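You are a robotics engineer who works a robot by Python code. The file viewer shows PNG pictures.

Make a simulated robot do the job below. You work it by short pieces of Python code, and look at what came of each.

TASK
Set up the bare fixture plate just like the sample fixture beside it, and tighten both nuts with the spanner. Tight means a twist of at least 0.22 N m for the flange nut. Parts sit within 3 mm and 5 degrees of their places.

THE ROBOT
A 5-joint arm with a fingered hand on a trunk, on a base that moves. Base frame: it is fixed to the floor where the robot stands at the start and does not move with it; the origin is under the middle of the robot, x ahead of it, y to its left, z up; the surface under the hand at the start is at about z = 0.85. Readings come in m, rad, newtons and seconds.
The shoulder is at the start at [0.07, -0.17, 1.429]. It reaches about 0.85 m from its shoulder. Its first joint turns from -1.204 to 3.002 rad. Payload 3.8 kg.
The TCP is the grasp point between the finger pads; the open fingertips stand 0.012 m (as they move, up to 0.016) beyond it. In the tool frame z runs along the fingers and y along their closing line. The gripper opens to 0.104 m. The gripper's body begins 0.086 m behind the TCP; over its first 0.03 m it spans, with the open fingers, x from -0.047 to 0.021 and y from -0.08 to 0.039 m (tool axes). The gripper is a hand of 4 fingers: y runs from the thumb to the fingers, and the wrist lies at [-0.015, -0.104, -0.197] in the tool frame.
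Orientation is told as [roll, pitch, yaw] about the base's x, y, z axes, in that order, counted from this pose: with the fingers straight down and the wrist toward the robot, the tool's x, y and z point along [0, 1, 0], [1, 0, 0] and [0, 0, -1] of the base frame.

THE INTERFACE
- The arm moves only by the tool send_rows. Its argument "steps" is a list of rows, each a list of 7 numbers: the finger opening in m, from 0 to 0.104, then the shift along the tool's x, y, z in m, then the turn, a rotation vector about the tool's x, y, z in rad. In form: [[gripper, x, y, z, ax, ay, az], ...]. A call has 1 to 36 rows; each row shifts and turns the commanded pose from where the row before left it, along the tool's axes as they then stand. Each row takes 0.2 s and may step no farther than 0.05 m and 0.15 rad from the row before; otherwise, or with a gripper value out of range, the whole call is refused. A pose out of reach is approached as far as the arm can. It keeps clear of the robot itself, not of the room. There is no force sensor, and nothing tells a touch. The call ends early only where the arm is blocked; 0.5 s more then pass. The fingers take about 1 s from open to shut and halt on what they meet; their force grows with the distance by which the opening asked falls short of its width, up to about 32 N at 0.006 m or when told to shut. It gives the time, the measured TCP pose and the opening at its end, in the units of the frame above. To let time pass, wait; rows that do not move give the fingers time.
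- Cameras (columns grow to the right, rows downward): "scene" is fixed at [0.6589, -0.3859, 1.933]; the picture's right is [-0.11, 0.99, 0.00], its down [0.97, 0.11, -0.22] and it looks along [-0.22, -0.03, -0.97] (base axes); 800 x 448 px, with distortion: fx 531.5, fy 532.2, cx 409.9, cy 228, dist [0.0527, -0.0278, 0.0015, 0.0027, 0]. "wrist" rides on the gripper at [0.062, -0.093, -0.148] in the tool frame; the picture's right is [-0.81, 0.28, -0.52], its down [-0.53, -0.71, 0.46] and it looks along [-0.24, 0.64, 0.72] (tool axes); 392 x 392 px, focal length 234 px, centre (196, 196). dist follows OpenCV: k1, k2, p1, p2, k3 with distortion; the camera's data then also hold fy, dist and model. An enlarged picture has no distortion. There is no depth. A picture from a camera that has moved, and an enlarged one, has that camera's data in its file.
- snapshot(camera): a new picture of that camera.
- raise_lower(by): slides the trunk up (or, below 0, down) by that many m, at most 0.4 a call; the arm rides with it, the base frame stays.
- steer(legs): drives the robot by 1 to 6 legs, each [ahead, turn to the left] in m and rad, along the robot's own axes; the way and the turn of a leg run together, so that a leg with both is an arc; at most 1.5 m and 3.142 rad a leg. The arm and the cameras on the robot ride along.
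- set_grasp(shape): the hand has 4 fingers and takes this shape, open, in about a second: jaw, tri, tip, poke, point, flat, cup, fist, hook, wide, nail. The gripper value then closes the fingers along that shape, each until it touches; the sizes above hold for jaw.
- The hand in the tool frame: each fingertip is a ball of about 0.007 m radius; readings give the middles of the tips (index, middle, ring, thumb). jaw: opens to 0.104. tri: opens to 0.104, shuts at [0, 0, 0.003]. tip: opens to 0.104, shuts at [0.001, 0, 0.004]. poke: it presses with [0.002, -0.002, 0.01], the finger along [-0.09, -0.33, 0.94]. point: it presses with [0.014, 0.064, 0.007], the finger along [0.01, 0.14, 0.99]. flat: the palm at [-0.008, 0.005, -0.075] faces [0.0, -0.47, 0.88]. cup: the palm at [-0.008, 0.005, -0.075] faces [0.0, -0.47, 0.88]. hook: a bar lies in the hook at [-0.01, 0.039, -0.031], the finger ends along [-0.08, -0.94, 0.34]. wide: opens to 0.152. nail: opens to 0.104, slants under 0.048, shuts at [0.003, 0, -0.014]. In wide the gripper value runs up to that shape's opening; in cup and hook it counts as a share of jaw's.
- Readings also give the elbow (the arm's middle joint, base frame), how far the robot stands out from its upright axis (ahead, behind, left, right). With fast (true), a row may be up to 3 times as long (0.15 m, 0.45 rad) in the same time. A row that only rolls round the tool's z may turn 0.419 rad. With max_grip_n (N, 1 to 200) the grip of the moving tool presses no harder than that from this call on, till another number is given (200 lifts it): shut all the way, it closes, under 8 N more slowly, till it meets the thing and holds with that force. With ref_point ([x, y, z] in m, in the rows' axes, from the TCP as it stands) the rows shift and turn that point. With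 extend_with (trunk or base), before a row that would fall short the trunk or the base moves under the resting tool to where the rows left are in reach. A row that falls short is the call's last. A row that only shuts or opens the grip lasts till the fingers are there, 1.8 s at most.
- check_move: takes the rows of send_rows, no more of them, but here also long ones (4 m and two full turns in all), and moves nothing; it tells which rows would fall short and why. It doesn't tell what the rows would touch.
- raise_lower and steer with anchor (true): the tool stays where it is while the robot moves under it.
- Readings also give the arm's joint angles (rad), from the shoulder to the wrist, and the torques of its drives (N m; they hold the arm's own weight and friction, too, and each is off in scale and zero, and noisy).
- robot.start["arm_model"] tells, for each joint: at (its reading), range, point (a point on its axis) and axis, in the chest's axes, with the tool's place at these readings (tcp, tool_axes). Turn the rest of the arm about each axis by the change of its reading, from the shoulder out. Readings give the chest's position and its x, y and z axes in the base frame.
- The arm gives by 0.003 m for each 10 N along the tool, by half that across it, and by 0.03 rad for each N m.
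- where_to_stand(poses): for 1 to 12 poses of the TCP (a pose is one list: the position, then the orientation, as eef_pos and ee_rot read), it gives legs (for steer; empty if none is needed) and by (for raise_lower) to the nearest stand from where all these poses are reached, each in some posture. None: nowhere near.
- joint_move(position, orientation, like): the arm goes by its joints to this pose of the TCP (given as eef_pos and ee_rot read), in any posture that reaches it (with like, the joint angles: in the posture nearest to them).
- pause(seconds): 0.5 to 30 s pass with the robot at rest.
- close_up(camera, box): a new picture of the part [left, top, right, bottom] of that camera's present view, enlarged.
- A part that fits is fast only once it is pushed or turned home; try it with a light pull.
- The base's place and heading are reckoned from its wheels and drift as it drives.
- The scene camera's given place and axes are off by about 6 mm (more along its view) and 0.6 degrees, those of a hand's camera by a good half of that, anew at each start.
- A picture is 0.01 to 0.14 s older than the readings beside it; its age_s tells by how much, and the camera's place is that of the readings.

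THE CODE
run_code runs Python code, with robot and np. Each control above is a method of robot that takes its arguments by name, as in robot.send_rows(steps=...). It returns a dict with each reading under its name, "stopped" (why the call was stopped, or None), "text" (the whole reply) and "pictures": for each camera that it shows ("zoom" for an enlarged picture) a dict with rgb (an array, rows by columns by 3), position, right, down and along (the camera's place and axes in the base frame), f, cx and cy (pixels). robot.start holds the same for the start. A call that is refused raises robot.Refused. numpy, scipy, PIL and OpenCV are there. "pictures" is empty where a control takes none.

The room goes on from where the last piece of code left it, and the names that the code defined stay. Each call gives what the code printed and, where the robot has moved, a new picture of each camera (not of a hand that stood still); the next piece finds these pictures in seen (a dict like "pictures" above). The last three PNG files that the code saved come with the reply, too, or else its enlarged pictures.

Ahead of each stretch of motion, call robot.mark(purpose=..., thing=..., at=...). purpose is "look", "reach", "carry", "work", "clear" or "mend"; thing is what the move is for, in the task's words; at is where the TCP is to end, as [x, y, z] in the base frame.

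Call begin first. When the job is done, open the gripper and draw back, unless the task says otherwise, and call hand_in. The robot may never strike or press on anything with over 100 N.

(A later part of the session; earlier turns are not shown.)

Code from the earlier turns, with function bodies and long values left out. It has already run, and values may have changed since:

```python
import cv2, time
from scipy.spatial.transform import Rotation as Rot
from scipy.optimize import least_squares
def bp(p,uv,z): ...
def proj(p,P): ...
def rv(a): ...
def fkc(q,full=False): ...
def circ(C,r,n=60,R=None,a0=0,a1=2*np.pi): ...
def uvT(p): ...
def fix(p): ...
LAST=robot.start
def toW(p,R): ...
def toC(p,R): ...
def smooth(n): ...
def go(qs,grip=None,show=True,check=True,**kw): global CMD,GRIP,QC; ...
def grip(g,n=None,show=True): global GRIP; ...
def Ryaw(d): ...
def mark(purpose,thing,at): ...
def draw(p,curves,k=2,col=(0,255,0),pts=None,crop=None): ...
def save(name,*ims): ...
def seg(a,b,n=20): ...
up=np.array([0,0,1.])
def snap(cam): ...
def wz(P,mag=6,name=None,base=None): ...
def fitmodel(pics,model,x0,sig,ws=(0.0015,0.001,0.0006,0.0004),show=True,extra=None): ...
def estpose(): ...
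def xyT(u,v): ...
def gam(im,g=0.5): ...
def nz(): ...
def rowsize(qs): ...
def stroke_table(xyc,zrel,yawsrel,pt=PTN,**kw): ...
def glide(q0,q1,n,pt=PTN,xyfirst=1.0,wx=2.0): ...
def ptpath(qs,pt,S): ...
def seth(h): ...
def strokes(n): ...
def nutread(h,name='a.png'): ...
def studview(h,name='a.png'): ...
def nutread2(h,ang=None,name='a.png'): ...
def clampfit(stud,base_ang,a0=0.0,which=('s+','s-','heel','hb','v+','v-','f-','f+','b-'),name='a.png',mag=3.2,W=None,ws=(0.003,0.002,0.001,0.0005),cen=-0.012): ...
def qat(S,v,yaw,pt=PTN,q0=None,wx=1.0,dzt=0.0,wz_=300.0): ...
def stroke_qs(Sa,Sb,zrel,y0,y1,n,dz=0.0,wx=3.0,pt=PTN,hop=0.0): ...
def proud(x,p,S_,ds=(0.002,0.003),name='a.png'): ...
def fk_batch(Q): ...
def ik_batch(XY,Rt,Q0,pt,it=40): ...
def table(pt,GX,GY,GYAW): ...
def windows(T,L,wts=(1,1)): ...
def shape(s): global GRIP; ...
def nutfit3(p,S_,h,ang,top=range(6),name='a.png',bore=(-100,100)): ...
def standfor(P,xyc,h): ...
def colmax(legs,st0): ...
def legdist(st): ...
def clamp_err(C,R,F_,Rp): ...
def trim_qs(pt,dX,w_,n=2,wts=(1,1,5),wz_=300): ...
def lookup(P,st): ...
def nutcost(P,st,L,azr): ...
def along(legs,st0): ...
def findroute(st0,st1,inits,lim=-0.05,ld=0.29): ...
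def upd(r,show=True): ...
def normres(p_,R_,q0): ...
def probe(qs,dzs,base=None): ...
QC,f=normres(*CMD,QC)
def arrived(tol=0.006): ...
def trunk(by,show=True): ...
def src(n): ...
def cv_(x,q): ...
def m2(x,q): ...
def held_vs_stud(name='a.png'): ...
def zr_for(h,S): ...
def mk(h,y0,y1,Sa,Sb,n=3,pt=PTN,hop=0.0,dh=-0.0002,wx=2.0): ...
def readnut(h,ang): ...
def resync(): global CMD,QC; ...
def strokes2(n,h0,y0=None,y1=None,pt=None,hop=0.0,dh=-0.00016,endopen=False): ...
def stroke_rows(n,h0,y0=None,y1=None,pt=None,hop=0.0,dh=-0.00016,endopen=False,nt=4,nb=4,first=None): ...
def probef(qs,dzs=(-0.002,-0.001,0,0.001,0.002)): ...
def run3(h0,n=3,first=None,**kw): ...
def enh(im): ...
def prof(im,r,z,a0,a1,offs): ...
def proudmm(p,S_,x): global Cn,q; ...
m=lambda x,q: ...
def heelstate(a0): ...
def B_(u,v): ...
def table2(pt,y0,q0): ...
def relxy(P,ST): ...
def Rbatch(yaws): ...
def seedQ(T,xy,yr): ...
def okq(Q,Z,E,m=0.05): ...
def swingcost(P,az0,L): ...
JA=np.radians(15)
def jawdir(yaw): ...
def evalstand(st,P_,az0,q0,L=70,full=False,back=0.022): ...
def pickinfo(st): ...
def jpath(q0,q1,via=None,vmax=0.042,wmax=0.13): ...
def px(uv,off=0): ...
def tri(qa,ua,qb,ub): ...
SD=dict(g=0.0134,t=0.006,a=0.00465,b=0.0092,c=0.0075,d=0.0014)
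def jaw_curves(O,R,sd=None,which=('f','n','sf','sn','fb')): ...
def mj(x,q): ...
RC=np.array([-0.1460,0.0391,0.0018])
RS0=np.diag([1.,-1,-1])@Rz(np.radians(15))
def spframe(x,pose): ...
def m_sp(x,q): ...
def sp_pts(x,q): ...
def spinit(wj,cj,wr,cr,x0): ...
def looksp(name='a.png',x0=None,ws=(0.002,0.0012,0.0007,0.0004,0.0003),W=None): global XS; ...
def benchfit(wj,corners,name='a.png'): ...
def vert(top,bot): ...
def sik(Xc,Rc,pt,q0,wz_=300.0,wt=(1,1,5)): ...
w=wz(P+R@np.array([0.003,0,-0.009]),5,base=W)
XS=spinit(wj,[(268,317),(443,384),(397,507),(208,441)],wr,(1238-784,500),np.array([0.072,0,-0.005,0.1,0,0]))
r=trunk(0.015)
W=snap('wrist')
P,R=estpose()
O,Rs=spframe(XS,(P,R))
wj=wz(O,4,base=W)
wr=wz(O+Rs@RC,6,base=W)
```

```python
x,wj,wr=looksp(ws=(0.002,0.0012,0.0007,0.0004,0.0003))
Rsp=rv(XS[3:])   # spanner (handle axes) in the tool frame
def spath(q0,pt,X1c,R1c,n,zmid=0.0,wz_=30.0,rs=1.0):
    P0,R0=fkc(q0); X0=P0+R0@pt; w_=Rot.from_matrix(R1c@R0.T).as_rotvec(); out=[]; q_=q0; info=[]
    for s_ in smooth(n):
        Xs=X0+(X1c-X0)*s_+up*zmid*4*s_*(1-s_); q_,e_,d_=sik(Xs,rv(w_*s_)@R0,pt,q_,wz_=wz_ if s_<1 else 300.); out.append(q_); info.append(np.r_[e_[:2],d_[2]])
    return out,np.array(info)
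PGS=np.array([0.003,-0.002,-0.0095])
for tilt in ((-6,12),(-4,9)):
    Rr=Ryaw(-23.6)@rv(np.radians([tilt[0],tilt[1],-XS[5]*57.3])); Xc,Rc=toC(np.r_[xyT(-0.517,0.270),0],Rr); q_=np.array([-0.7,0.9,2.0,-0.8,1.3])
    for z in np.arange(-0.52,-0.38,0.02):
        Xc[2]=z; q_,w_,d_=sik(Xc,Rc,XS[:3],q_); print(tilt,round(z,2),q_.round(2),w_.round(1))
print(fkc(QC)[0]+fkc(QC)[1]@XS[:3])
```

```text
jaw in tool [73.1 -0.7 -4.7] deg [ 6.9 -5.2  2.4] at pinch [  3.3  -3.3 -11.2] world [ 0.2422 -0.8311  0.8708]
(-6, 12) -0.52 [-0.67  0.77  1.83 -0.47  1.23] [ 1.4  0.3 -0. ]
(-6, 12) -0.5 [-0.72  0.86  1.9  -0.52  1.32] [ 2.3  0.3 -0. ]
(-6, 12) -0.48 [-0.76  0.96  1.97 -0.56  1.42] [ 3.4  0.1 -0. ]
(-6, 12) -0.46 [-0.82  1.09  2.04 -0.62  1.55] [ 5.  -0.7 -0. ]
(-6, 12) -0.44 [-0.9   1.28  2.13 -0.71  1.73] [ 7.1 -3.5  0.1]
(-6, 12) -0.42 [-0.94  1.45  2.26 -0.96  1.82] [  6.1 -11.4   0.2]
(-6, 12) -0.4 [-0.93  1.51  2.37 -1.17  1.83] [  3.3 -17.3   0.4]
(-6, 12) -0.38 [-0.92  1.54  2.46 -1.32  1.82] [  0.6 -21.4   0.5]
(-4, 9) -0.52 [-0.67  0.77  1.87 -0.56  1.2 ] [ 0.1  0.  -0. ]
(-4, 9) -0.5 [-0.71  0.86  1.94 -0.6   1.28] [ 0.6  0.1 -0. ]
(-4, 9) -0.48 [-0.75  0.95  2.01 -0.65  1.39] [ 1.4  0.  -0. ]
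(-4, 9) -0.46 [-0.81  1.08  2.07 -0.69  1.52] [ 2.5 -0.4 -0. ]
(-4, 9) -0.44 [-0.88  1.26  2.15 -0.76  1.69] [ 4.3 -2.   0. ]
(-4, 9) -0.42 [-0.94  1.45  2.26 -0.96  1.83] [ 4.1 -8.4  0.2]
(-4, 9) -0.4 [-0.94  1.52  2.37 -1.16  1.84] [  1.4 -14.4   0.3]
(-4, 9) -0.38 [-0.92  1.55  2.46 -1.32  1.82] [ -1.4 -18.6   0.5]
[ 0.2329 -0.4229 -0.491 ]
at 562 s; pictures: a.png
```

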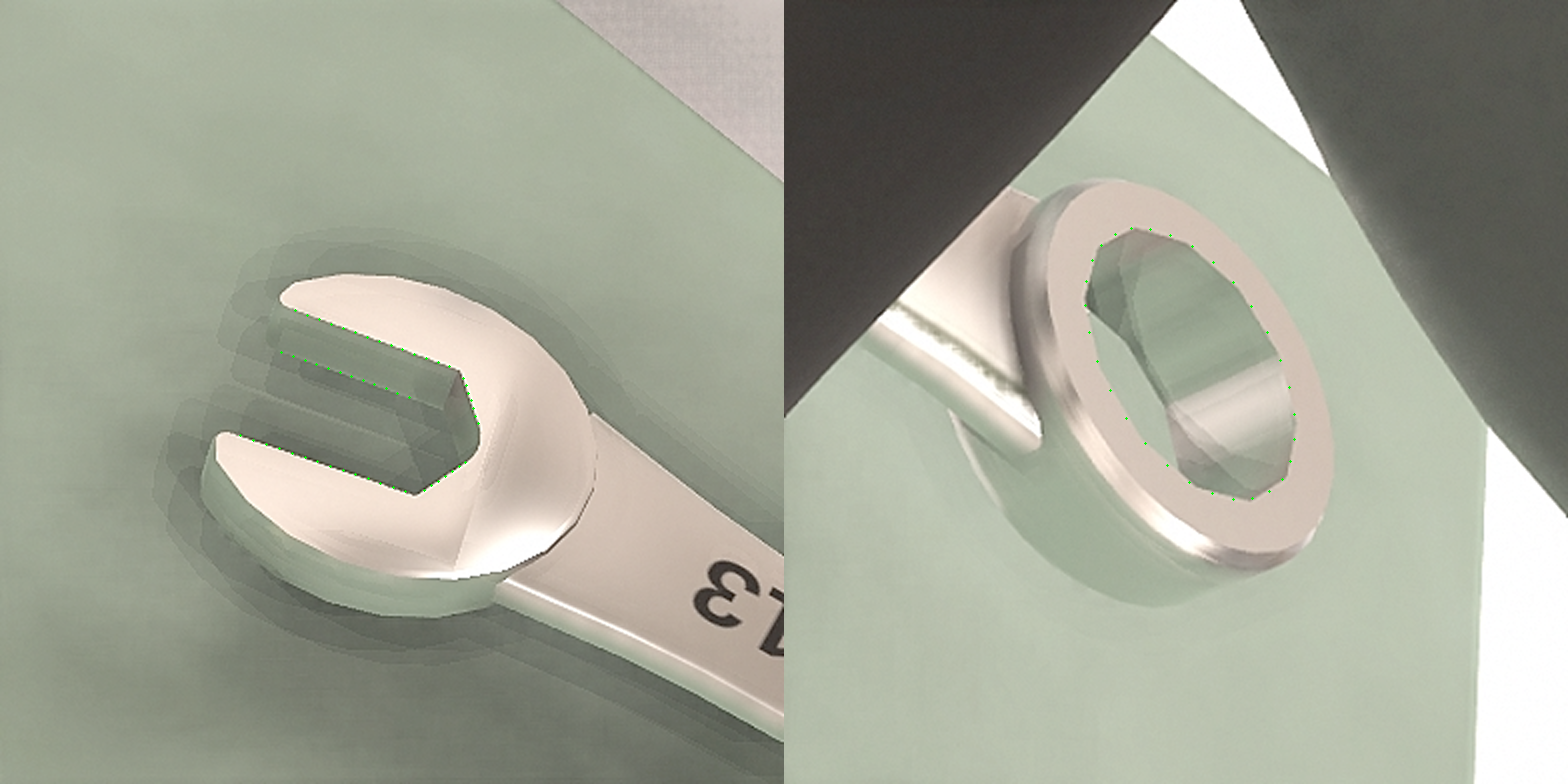

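```python
mark('mend','spanner',[0.36,-0.77,0.86])
Rr=Ryaw(-23.6)@rv(np.radians([-3.0,10,-XS[5]*57.3])); Xc,Rc=toC(np.r_[xyT(-0.517,0.270),0],Rr); Xc[2]=-0.470
qs,info=spath(QC,XS[:3],Xc,Rc,17,zmid=0.008,wz_=20.); print(info.round(1).tolist()); print(rowsize(qs),np.abs(np.diff(np.vstack([QC]+qs),axis=0)).max())
for q_ in qs[::2]:
    P,R=toW(*fkc(q_)); O,Rs=spframe(XS,(P,R)); print(uvT(O).round(3),O[2].round(3),uvT(O+Rs@RC).round(3),(O+Rs@RC)[2].round(3),q_.round(2))
pr=probef(qs); print(pr)
```

```text
[[0.3, -0.1, 0.0], [0.7, -0.3, 0.0], [1.2, -0.6, 0.1], [1.8, -0.8, 0.1], [2.4, -1.0, 0.2], [3.0, -1.3, 0.2], [3.5, -1.5, 0.2], [4.0, -1.7, 0.2], [4.4, -1.9, 0.2], [4.6, -2.0, 0.1], [4.8, -2.0, 0.1], [4.6, -1.8, -0.0], [4.2, -1.4, -0.1], [3.4, -0.8, -0.1], [2.5, -0.4, -0.1], [1.6, -0.2, -0.1], [1.0, -0.1, -0.0]]
(np.float64(0.0137), np.float64(0.124)) 0.09782204728865218
[-0.661  0.226] 0.872 [-0.678  0.077] 0.888 [-0.67  0.65  2.18 -1.84  2.25]
[-0.649  0.23 ] 0.876 [-0.685  0.084] 0.891 [-0.72  0.69  2.21 -1.76  2.2 ]
[-0.631  0.235] 0.882 [-0.693  0.098] 0.894 [-0.77  0.77  2.24 -1.63  2.12]
[-0.609  0.242] 0.887 [-0.7    0.123] 0.896 [-0.83  0.86  2.24 -1.46  2.04]
[-0.584  0.249] 0.891 [-0.703  0.156] 0.897 [-0.87  0.96  2.22 -1.26  1.95]
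[-0.561  0.257] 0.893 [-0.698  0.193] 0.895 [-0.88  1.04  2.18 -1.07  1.83]
[-0.54   0.263] 0.893 [-0.688  0.229] 0.89 [-0.85  1.06  2.12 -0.88  1.68]
[-0.525  0.268] 0.893 [-0.676  0.257] 0.884 [-0.81  1.04  2.06 -0.72  1.55]
[-0.517  0.27 ] 0.892 [-0.668  0.271] 0.882 [-0.78  1.02  2.03 -0.64  1.46]
['-2:ok', '-1:ok', '0:ok', '1:ok', '2:ok']
at 562 s; pictures: scene, wrist
```

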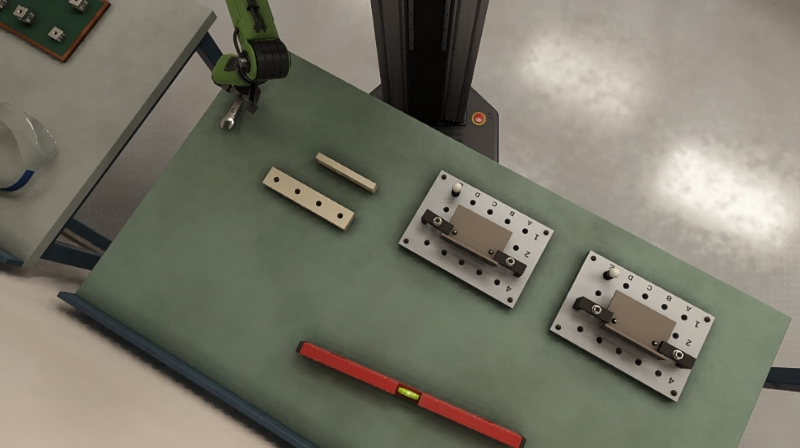

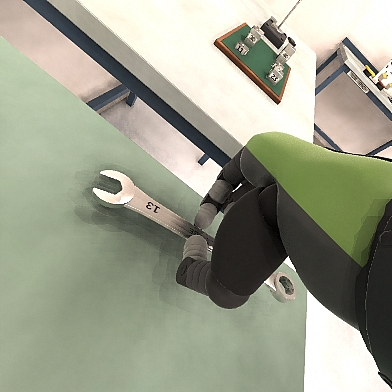

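```python
go(qs,0); resync(); print(LAST['opening'],LAST['fingertips'])
x,wj,wr=looksp(ws=(0.002,0.0012,0.0007,0.0004,0.0003))
W=snap('wrist'); P,R=estpose(); O,Rs=spframe(XS,(P,R)); w=wz(O-0.02*up,2.5,base=W)
rk=np.array([[0.320,-0.716,0.8675],[0.399,-0.532,0.8675],[0.436,-0.548,0.8675],[0.356,-0.732,0.8675]])
save('b.png',draw(dict(w,rgb=gam(w['rgb'],0.8)),[seg(rk[0],rk[1],60),seg(rk[3],rk[2],60),seg(rk[0],rk[3],15),np.r_[O[:2],0.8675][None]]))
```

```text
t 565.5 stop None pos [ 0.3182 -0.7808  0.8744] rpy [ 10.14  -2.23 -21.26] open 0.0083 err mm [ 0.3 -0.2 -0.7] deg [ 0.25 -0.1   0.03] tq [0.89 7.62 3.46 0.34 0.12]
0.0083 [[0.0042, 0.0104, -0.0132], [-0.0084, -0.0028, -0.0569], [-0.0246, -0.0048, -0.0642], [0.0021, -0.0141, -0.0148]]
jaw in tool [71.5 -0.3 -6.5] deg [ 5.9 -4.   1.6] at pinch [  3.3  -1.9 -11.4] world [ 0.3418 -0.716   0.894 ]
at 565 s; pictures: scene, wrist, a.png, b.png
```

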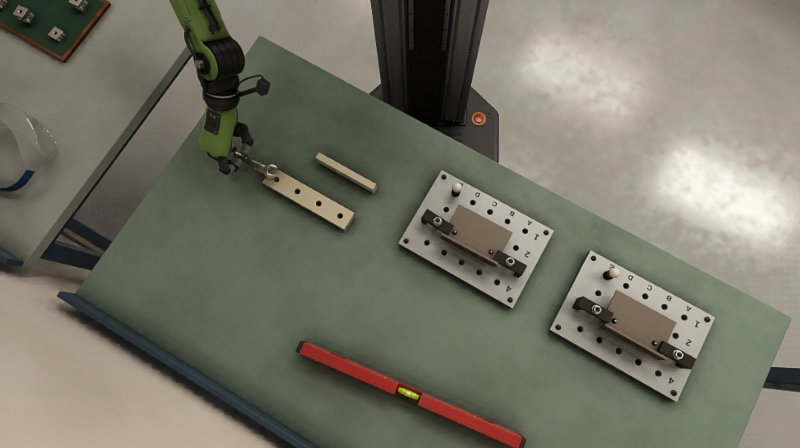

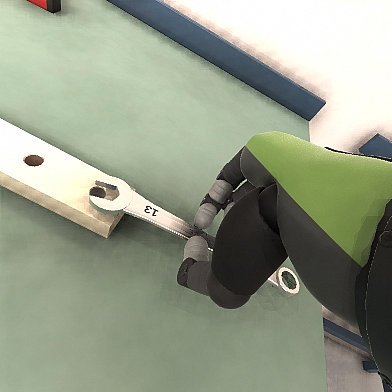

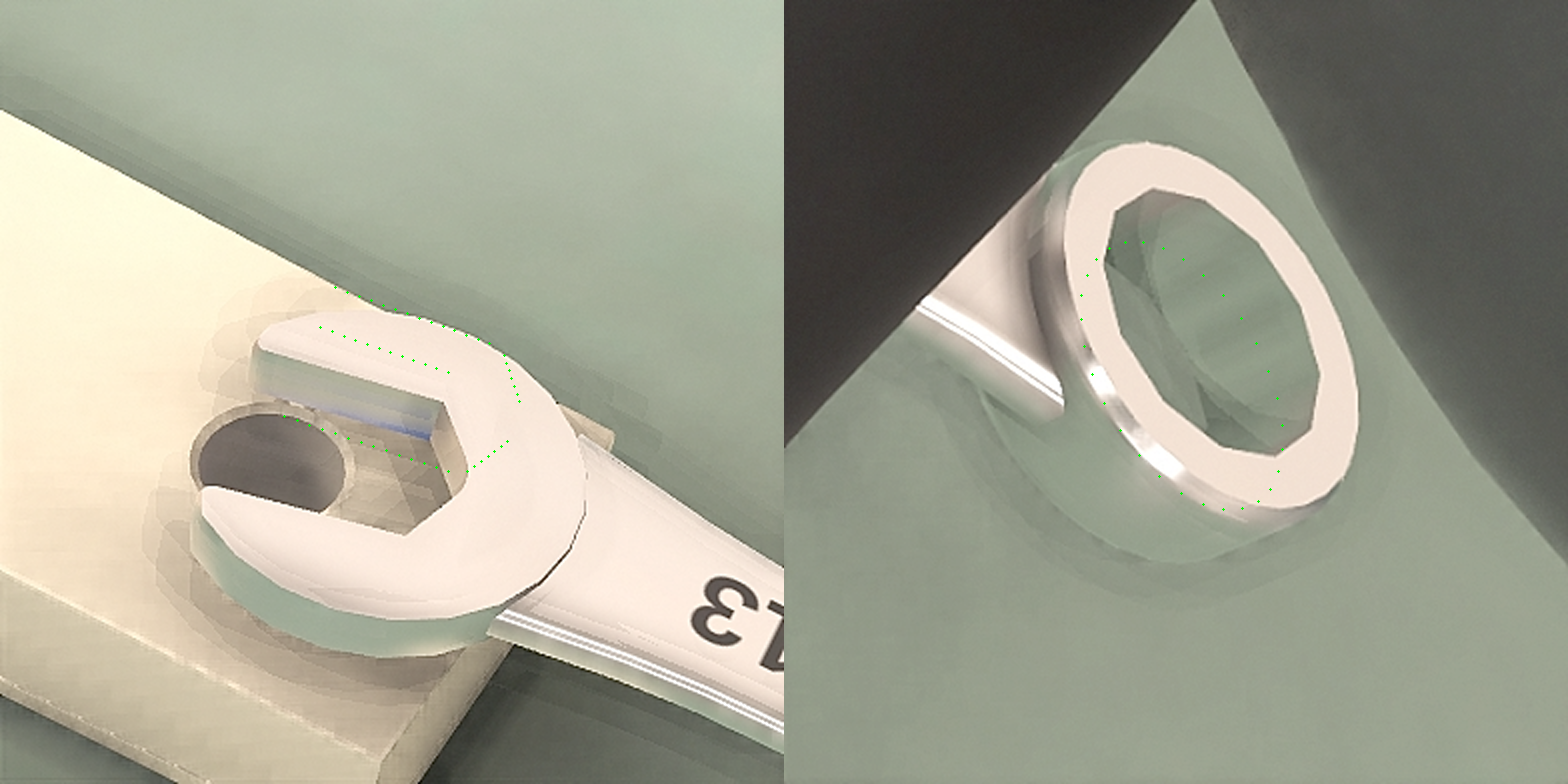

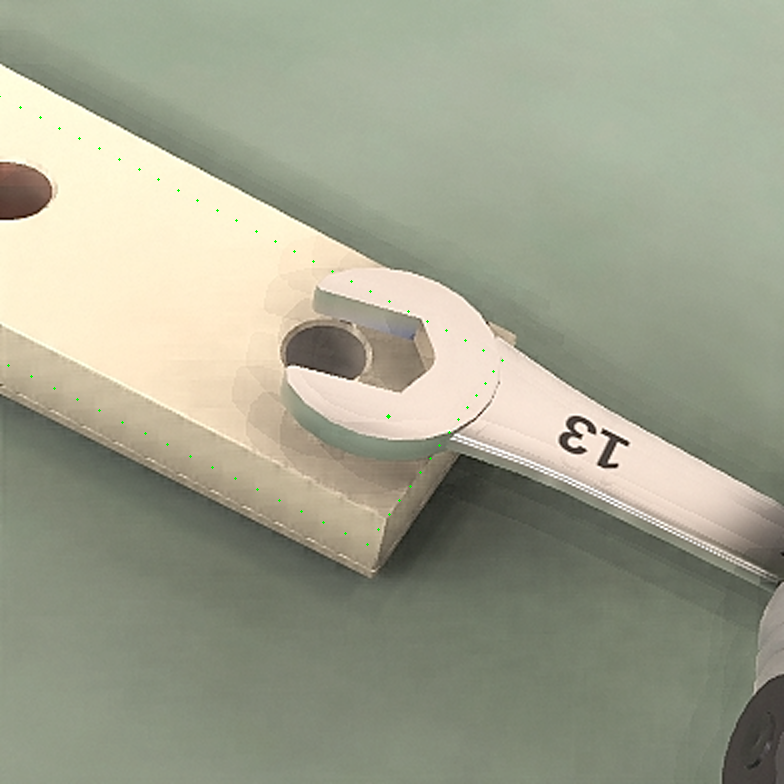

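```python
XS=spinit(wj,[(262,347),(445,403),(407,534),(212,486)],wr,(1213-784,322),XS)
x,wj,wr=looksp(ws=(0.0005,0.0003))
q=fix(w); b=bp(q,[px((374,575))],0.850); s=least_squares(lambda h:proj(q,b+h[0]*up)-px((386,513)),[0.02]); HR=s.x[0]; print('corner',b,uvT(b),HR,s.fun)
c2=bp(q,[px((517,335))],0.85+HR); print('far corner',c2,uvT(c2))
P,R=estpose(); O,Rs=spframe(XS,(P,R)); print('jaw',uvT(O),O[2],'ring',uvT(O+Rs@RC),(O+Rs@RC)[2],'normal',Rs[:,2])
```

```text
[-0.2  1.1  0.2 -1.2  0.1  0.5 -0.  -0.6 -0.   0.1  0.7]
jaw in tool [72.6 -4.5 -1.8] deg [ 5.  -7.4 -0.5] at pinch [  3.3  -3.5 -10.7] world [ 0.3387 -0.7128  0.8894]
corner [ 0.3239 -0.7181  0.85  ] [-0.5284  0.2547] 0.020004857954659786 [1.0231 0.2336]
far corner [ 0.3597 -0.7337  0.87  ] [-0.5284  0.2938]
jaw [-0.5176  0.2662] 0.8894076755275406 ring [-0.6684  0.275 ] 0.8838751677460515 normal [ 0.0274 -0.0618  0.9977]
at 565 s; pictures: a.png
```

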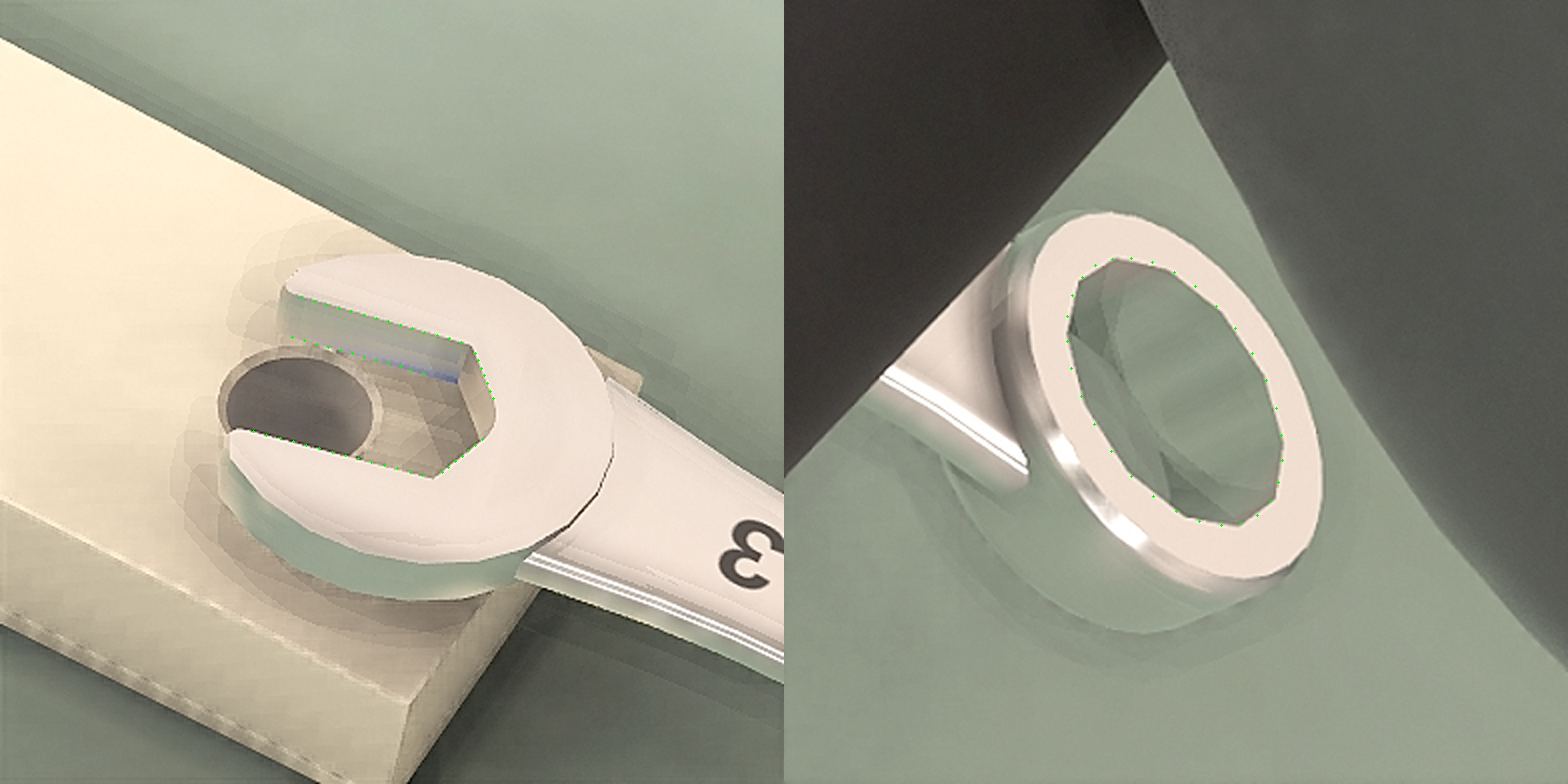

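```python
trunk(-0.0185); resync(); r=grip(0.030,5)
W=snap('wrist'); P,R=estpose(); O,Rs=spframe(XS,(P,R)); wj=wz(O+0.005*up,4,base=W); wr=wz(O+Rs@RC-0.005*up,6,base=W)
save('a.png',*[cv2.resize(gam(a['rgb'],0.8),None,fx=2,fy=2,interpolation=cv2.INTER_CUBIC) for a in (wj,wr)])
```

```text
t 566.4 stop None pos [ 0.3178 -0.7795  0.8573] rpy [ 10.14  -2.29 -21.26] open 0.0086 err mm [0.3 1.4 0.5] deg [ 0.23 -0.18  0.05] tq [0.45 7.42 3.1  0.43 0.02]
t 567.8 stop None pos [ 0.3184 -0.7801  0.8563] rpy [ 10.14  -2.23 -21.26] open 0.0296 err mm [ 0.8  0.8 -0.6] deg [ 0.27 -0.06  0.06] tq [0.19 8.47 3.36 0.31 0.04]
   tips [[0.0018, 0.0217, -0.014], [-0.009, -0.0033, -0.0471], [-0.025, -0.0071, -0.0564], [0.0021, -0.0234, -0.0154]]
at 568 s; pictures: scene, wrist, a.png
```

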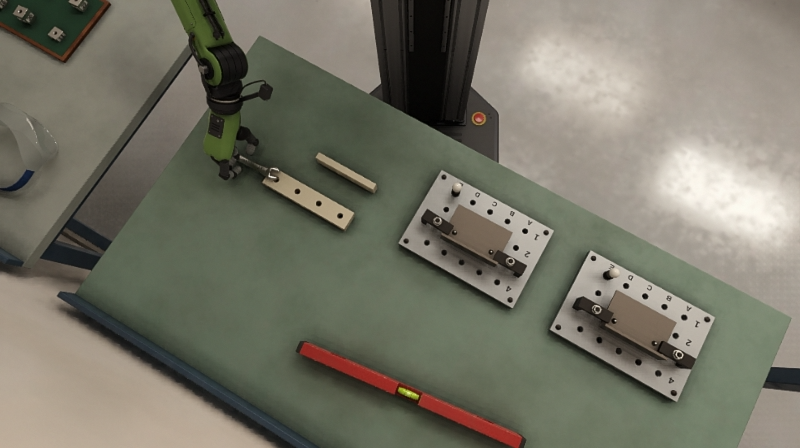

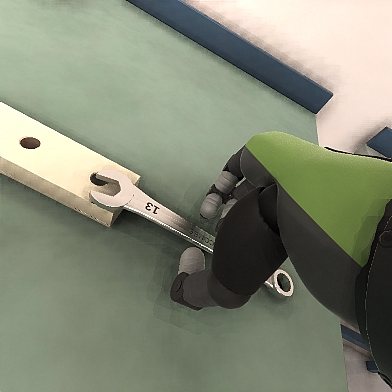

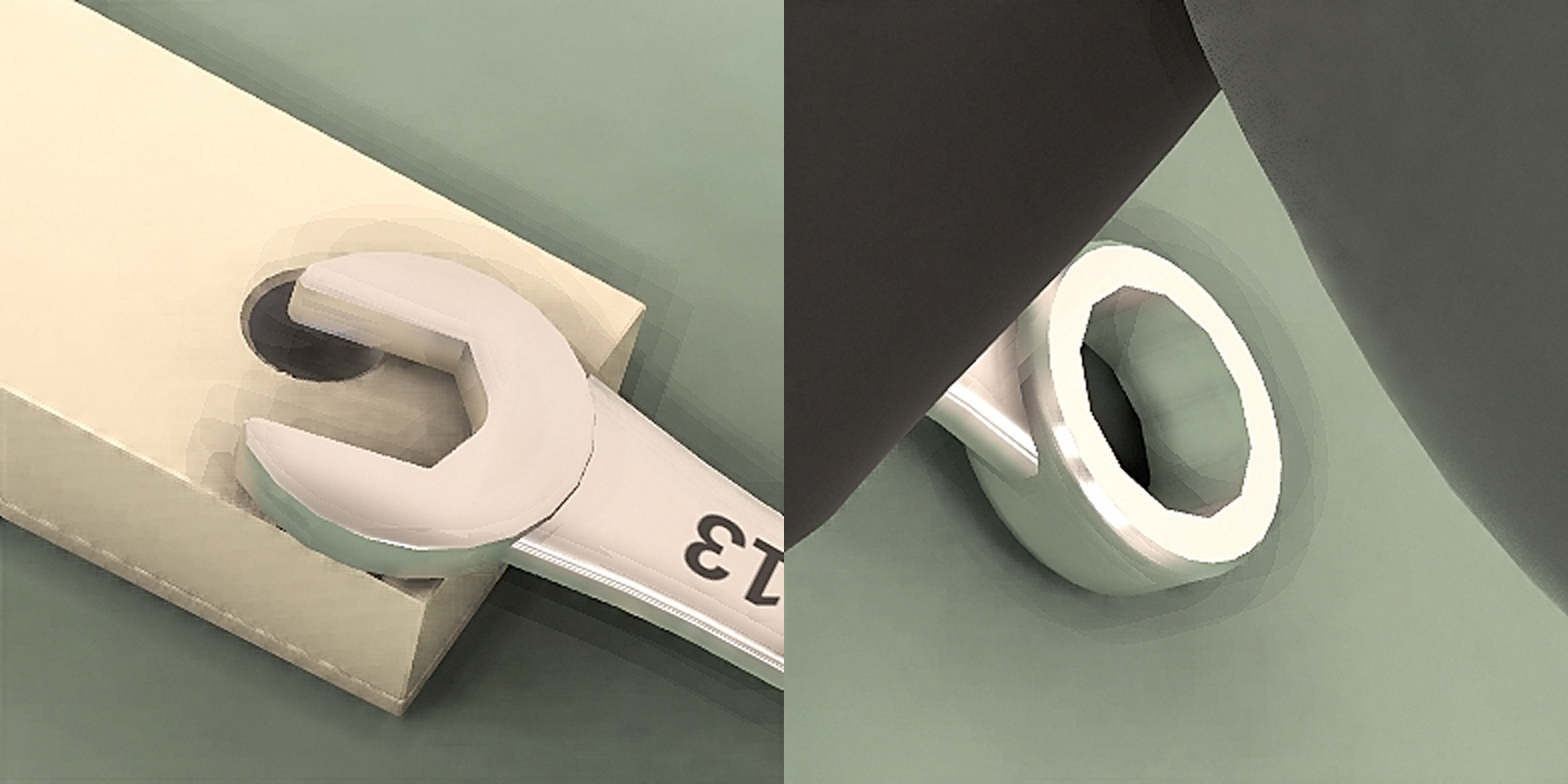

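```python
XS=spinit(wj,[(303,287),(470,344),(432,467),(252,419)],wr,(1167-784,402),XS)
def freefit(x0,W=None,name='a.png',ws=(0.0007,0.0004,0.0003),sig=(.003,.004,.005,.07,.1,.05)):
    W=W or snap('wrist'); P,R=estpose(); O,Rs=spframe(x0,(P,R)); wj=wz(O,4.5,base=W); wr=wz(O+Rs@RC,7,base=W); pj,pr_=[dict(a,rgb=gam(a['rgb'],0.7)) for a in (wj,wr)]
    x=fitmodel([pj,pr_],m_sp,x0,sig,ws=ws,show=False); O,Rs=spframe(x,wj['pose']); save(name,draw(pj,jaw_curves(O,Rs)),draw(pr_,m_sp(x,fix(wr))))
    print('jaw in tool',(x[:3]*1e3).round(1),'deg',np.degrees(x[3:]).round(1)); return x,O,Rs
XS,O,Rs=freefit(XS); HX=np.array([np.cos(JA),-np.sin(JA),0])   # handle direction in the jaw's axes
hw=Rs@HX; print('jaw top',O,'ring top',O+Rs@RC,'pitch',np.degrees(np.arcsin(hw[2])),'az',np.degrees(np.arctan2(hw[1],hw[0])),'roll',np.degrees(np.arcsin(np.cross(Rs[:,2],hw)[2])))
print('head underside at the rack edge',(O+Rs@(-0.011*HX+[0,0,-0.005]))[2],'mid-plane at grip',O+Rs@(-0.067*HX+[0,0,-0.0025]))
OR_,RsR=O.copy(),Rs.copy()
```

```text
[-0.4  0.4 -0.6 -1.  -0.4  1.4  1.3 -0.9  0.1  0.1  0.1]
jaw in tool [73.4 -5.7 -9.8] deg [ 2.3 -2.3 -1. ]
jaw top [ 0.3373 -0.7125  0.8791] ring top [ 0.2862 -0.8535  0.8602] pitch 7.851447209729266 az 70.08290585219127 roll -0.07268170411049257
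head underside at the rack edge 0.8726046772105813 mid-plane at grip [ 0.3148 -0.7746  0.8674]
at 568 s; pictures: a.png
```

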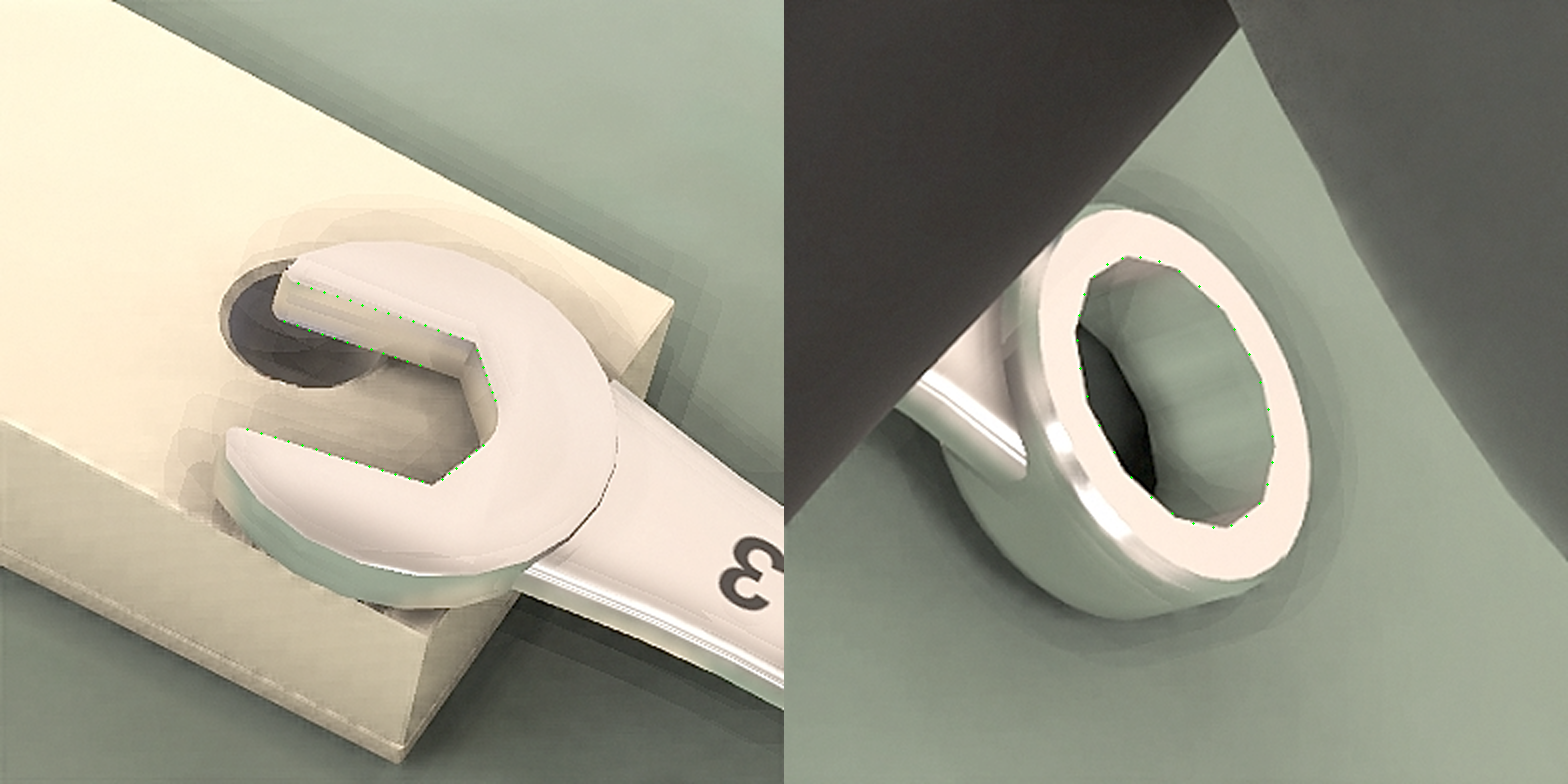

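```python
SD['g']=0.01362; XS,O,Rs=freefit(XS); hw=Rs@HX
print('jaw top',O,'ring top',O+Rs@RC,'pitch',np.degrees(np.arcsin(hw[2])),'az',np.degrees(np.arctan2(hw[1],hw[0])),'roll',np.degrees(np.arcsin(np.cross(Rs[:,2],hw)[2])))
print('head underside at the rack edge',(O+Rs@(-0.011*HX+[0,0,-0.005]))[2],'mid-plane at grip',O+Rs@(-0.067*HX+[0,0,-0.0025]))
OR_,RsR=O.copy(),Rs.copy()
PG3=np.array([0.0,-0.0003,0.0036]); GW3=O+Rs@(-0.067*HX+[0,0,-0.0025]); GW3[2]-=0.0005
hz=np.degrees(np.arctan2(hw[1],hw[0])); Rg=Ryaw(hz-90)@rv(np.radians([-1.5,7.1,0]))
Xc,Rc=toC(GW3+0.026*up,Rg); qs,info=spath(QC,PG3,Xc,Rc,4,wz_=300.); print(info.round(1).tolist(),probef(qs))
for h in (0.012,0.005,0): print(sik(toC(GW3+h*up,Rg)[0],Rc,PG3,qs[-1])[1].round(1))
```

```text
jaw in tool [73.5 -5.3 -9.2] deg [ 2.8 -2.5 -0.8]
jaw top [ 0.3378 -0.7125  0.8785] ring top [ 0.2862 -0.8534  0.8603] pitch 7.6039962190805985 az 69.90300937837146 roll 0.3919950721486976
head underside at the rack edge 0.8720800290768463 mid-plane at grip [ 0.315  -0.7746  0.8671]
[[0.3, -0.1, -0.0], [0.8, -0.3, -0.0], [1.3, -0.8, -0.0], [1.6, -1.3, -0.0]] ['-2:ok', '-1:ok', '0:ok', '1:ok', '2:ok']
[ 0.5 -0.2  0. ]
[-0.  0. -0.]
[-0.4  0.1 -0. ]
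at 568 s; pictures: scene, wrist, a.png
```

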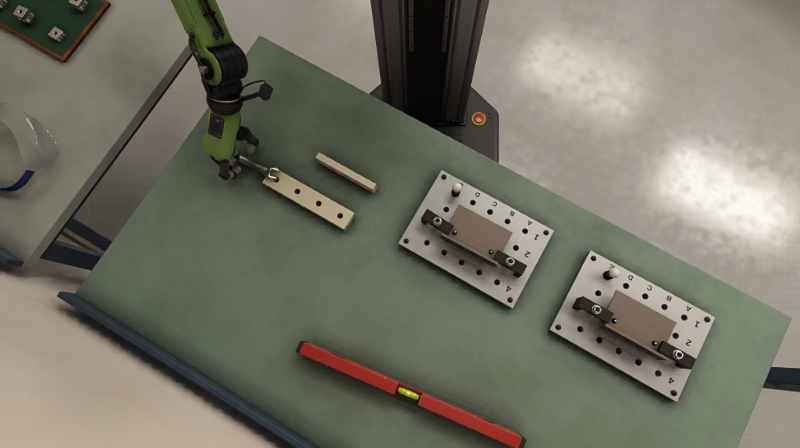

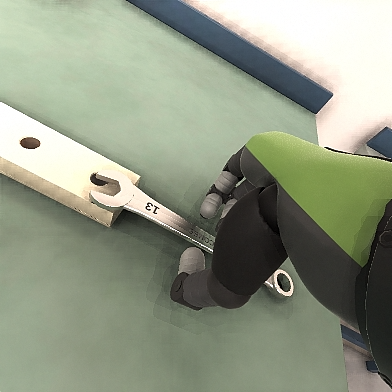

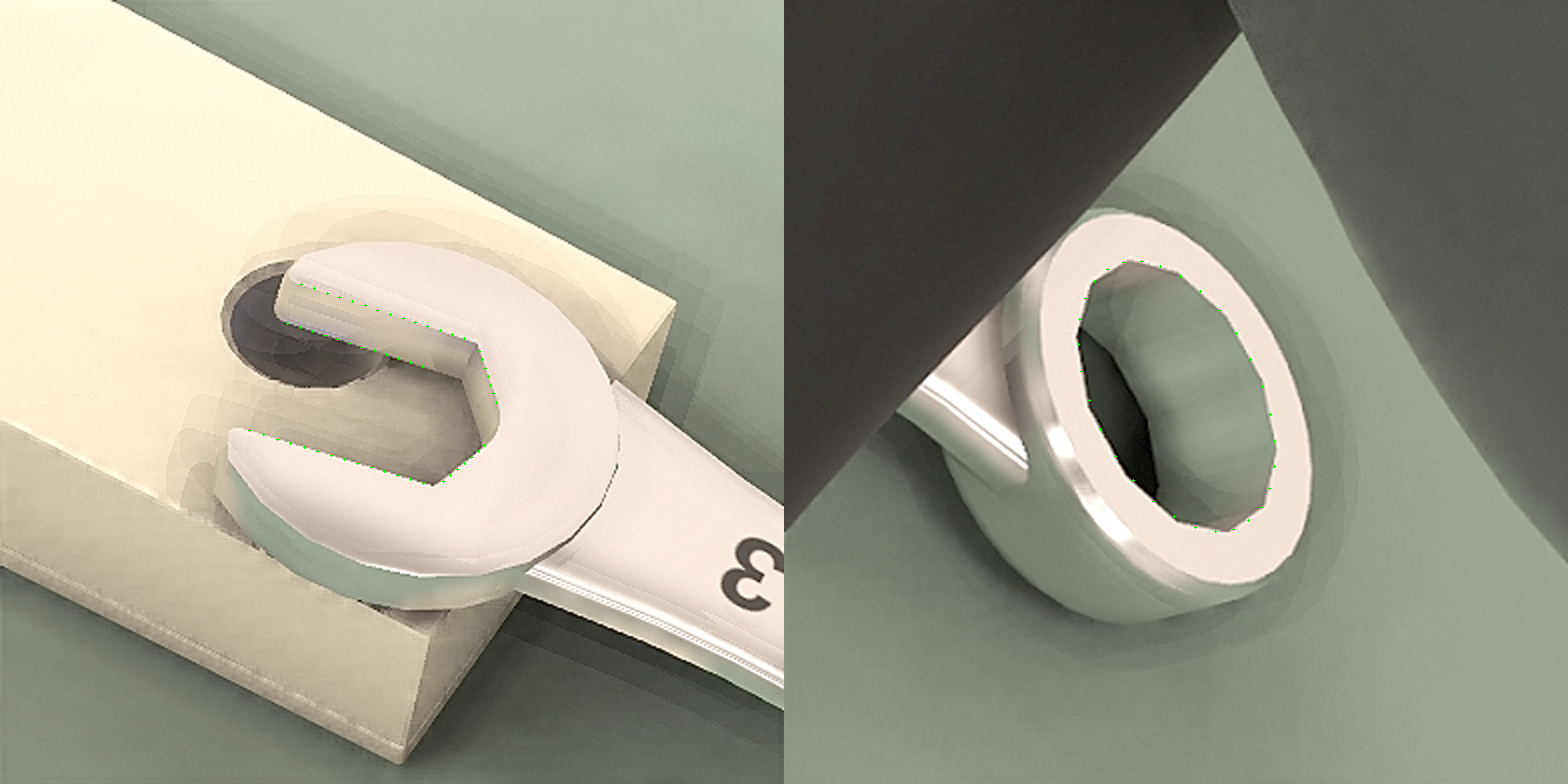

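```python
mark('reach','spanner',[0.35,-0.77,0.87])
go(qs,0.030); shape('tri'); resync()
GW3[2]=0.8661; grip(0.026,20,show=False); resync()
qs,info=spath(QC,PG3,*toC(GW3,Rg),5,wz_=300.); print(info.round(1).tolist(),probef(qs))
go(qs,0.026); resync(); print(LAST['fingertips'],LAST['opening'])
def toolpose(O,Rs):
    P,R=estpose(); return np.r_[R.T@(O-P),Rot.from_matrix(R.T@Rs@RS0.T).as_rotvec()]
XS,O,Rs=freefit(toolpose(OR_,RsR),ws=(0.002,0.0012,0.0007,0.0004,0.0003)); P,R=estpose(); print('mid-plane at grip in tool',R.T@(O+Rs@(-0.067*HX+[0,0,-0.0025])-P)*1e3,O-OR_)
w=wz(P+R@PG3,5); save('b.png',draw(dict(w,rgb=gam(w['rgb'],0.7)),[seg(O-0.04*Rs@HX,O-0.1*Rs@HX,20)]))
```

```text
t 569.2 stop None pos [ 0.3158 -0.775   0.8962] rpy [  5.96  -0.06 -20.23] open 0.0296 err mm [ 0.6 -0.  -0. ] deg [ 0.07 -0.17 -0.19] tq [1.33 7.22 3.19 0.02 0.02]
t 570.1 stop None pos [ 0.3157 -0.775   0.8959] rpy [  5.84  -0.06 -20.23] open 0.0982 err mm [ 0.5 -0.  -0.3] deg [-0.04 -0.13 -0.19] tq [1.67 7.71 2.92 0.11 0.05]
[[-0.1, 0.1, 0.0], [-0.3, 0.2, 0.0], [-0.4, 0.1, 0.0], [-0.4, 0.1, 0.0], [-0.4, 0.1, 0.0]] ['-2:ok', '-1:ok', '0:ok', '1:ok', '2:ok']
t 574.3 stop None pos [ 0.3157 -0.775   0.8703] rpy [  7.1   -1.95 -20.17] open 0.0248 err mm [0.7 0.1 0.6] deg [-0.11 -0.03  0.07] tq [0.16 8.44 3.77 0.16 0.1 ]
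[[0.0091, 0.0203, 0.004], [-0.0088, 0.0193, 0.0034], [-0.0251, -0.0073, -0.056], [0.0004, -0.0203, 0.0025]] 0.0248
jaw in tool [67.9  0.3 -0.2] deg [2.3 0.3 0.4]
mid-plane at grip in tool [ 0.8859 -0.2359  2.6276] [ 0.0007  0.0007 -0.0001]
at 574 s; pictures: scene, wrist, a.png, b.png
```

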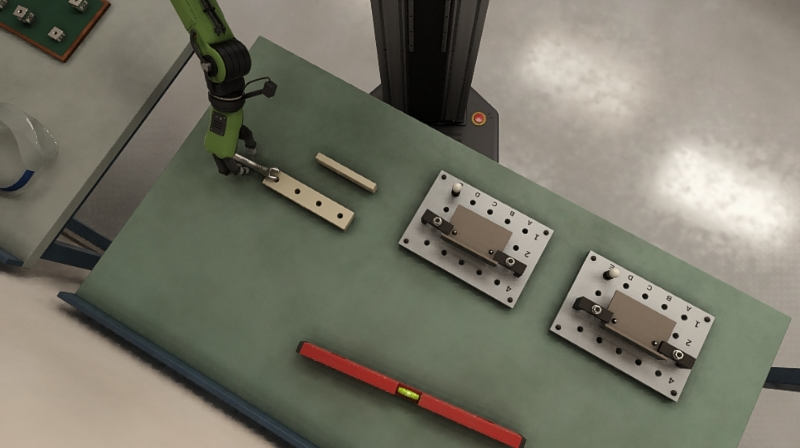

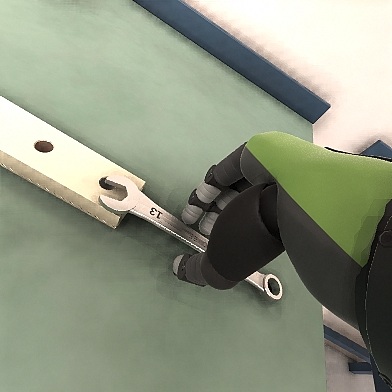

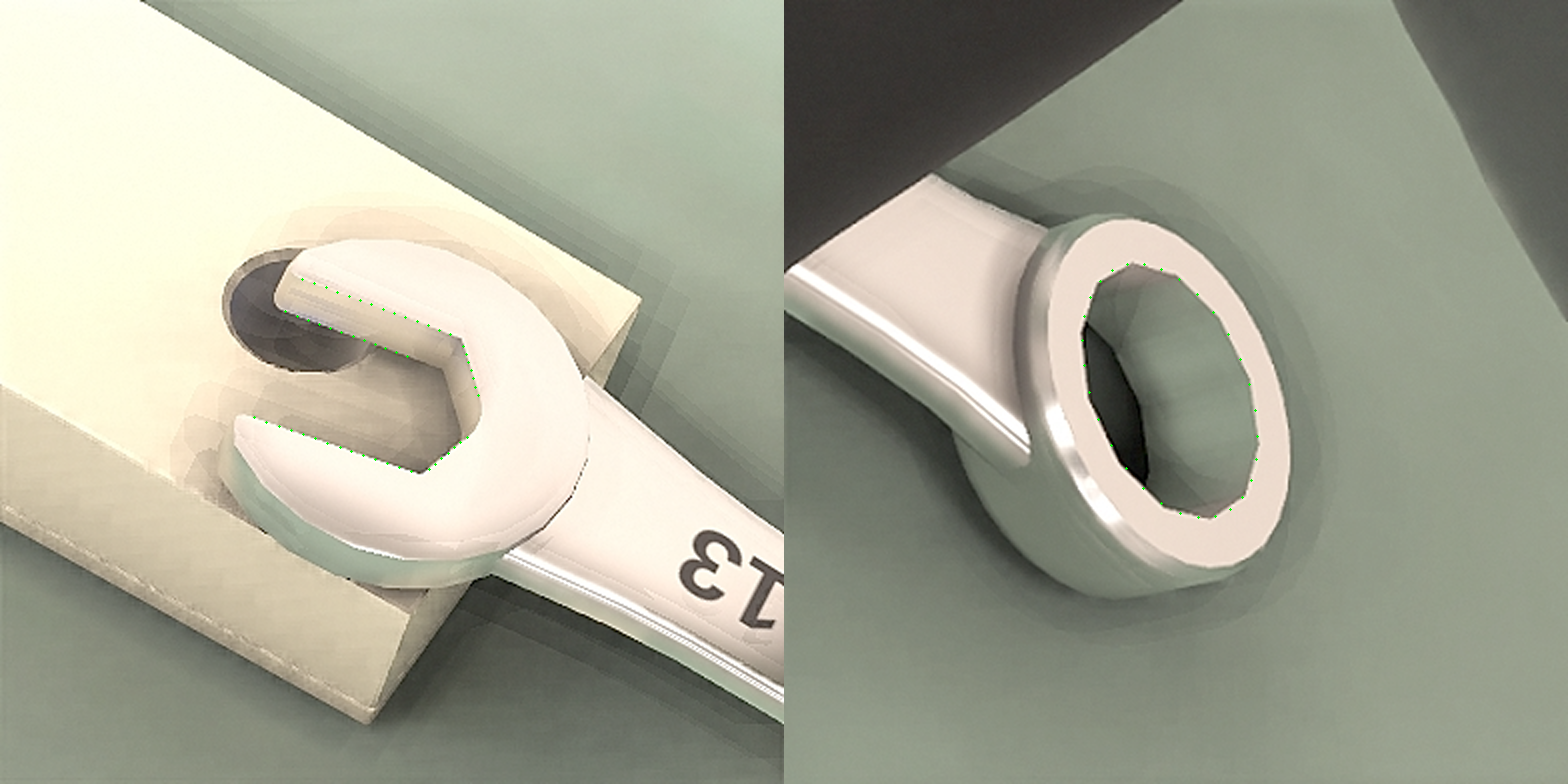

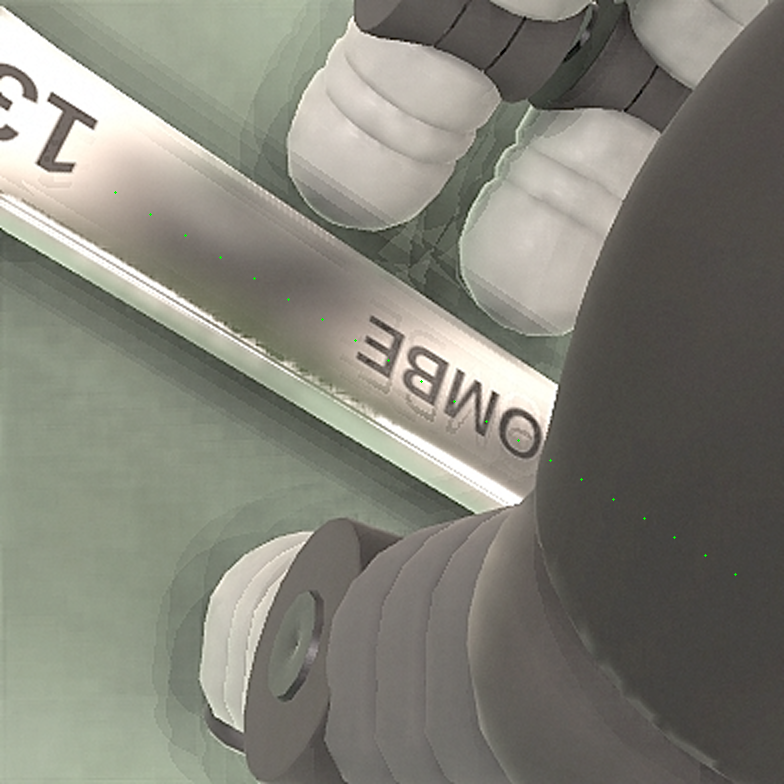

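```python
r=grip(0,10); resync(); x_,O,Rs=freefit(XS,ws=(0.002,0.0012,0.0007,0.0004,0.0003))
mark('carry','spanner',[0.50,-0.38,0.95])
P,R=fkc(QC); qs,info=spath(QC,PG3,P+R@PG3+0.012*up,R,3,wz_=300.); go(qs,0); resync(); print(LAST['fingertips'],LAST['opening'])
XS,O,Rs=freefit(x_,ws=(0.002,0.0012,0.0007,0.0004,0.0003)); P,R=estpose(); print('mid-plane at grip in tool',R.T@(O+Rs@(-0.067*HX+[0,0,-0.0025])-P)*1e3)
w=wz(P+R@PG3,5); save('b.png',draw(dict(w,rgb=gam(w['rgb'],0.7)),[seg(O-0.04*Rs@HX,O-0.1*Rs@HX,20)]))
```

```text
t 575.4 stop None pos [ 0.3144 -0.7755  0.8709] rpy [  7.1   -1.83 -20.17] open 0.0077 err mm [-0.5 -0.5  1.3] deg [-0.07  0.08  0.07] tq [0.71 7.29 3.18 0.32 0.01]
   tips [[0.009, 0.012, 0.005], [-0.0086, 0.0132, 0.0035], [-0.0251, -0.0073, -0.056], [0.0001, -0.0116, 0.0027]]
jaw in tool [66.1  0.1 -3.7] deg [-0.4  2.7  0.1]
t 576.7 stop None pos [ 0.3162 -0.7751  0.8813] rpy [  7.05  -1.03 -20.17] open 0.0071 err mm [ 1.2 -0.3 -0.4] deg [ 0.19  0.   -0.02] tq [1.48 8.13 3.23 0.12 0.04]
[[0.009, 0.012, 0.005], [-0.0086, 0.0132, 0.0035], [-0.0246, -0.0043, -0.0665], [-0.0008, -0.0107, 0.0025]] 0.0071
jaw in tool [65.6  3.5  1.2] deg [14.8  1.8  1.4]
mid-plane at grip in tool [-1.2606  0.988   5.4835]
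at 577 s; pictures: scene, wrist, a.png, b.png
```

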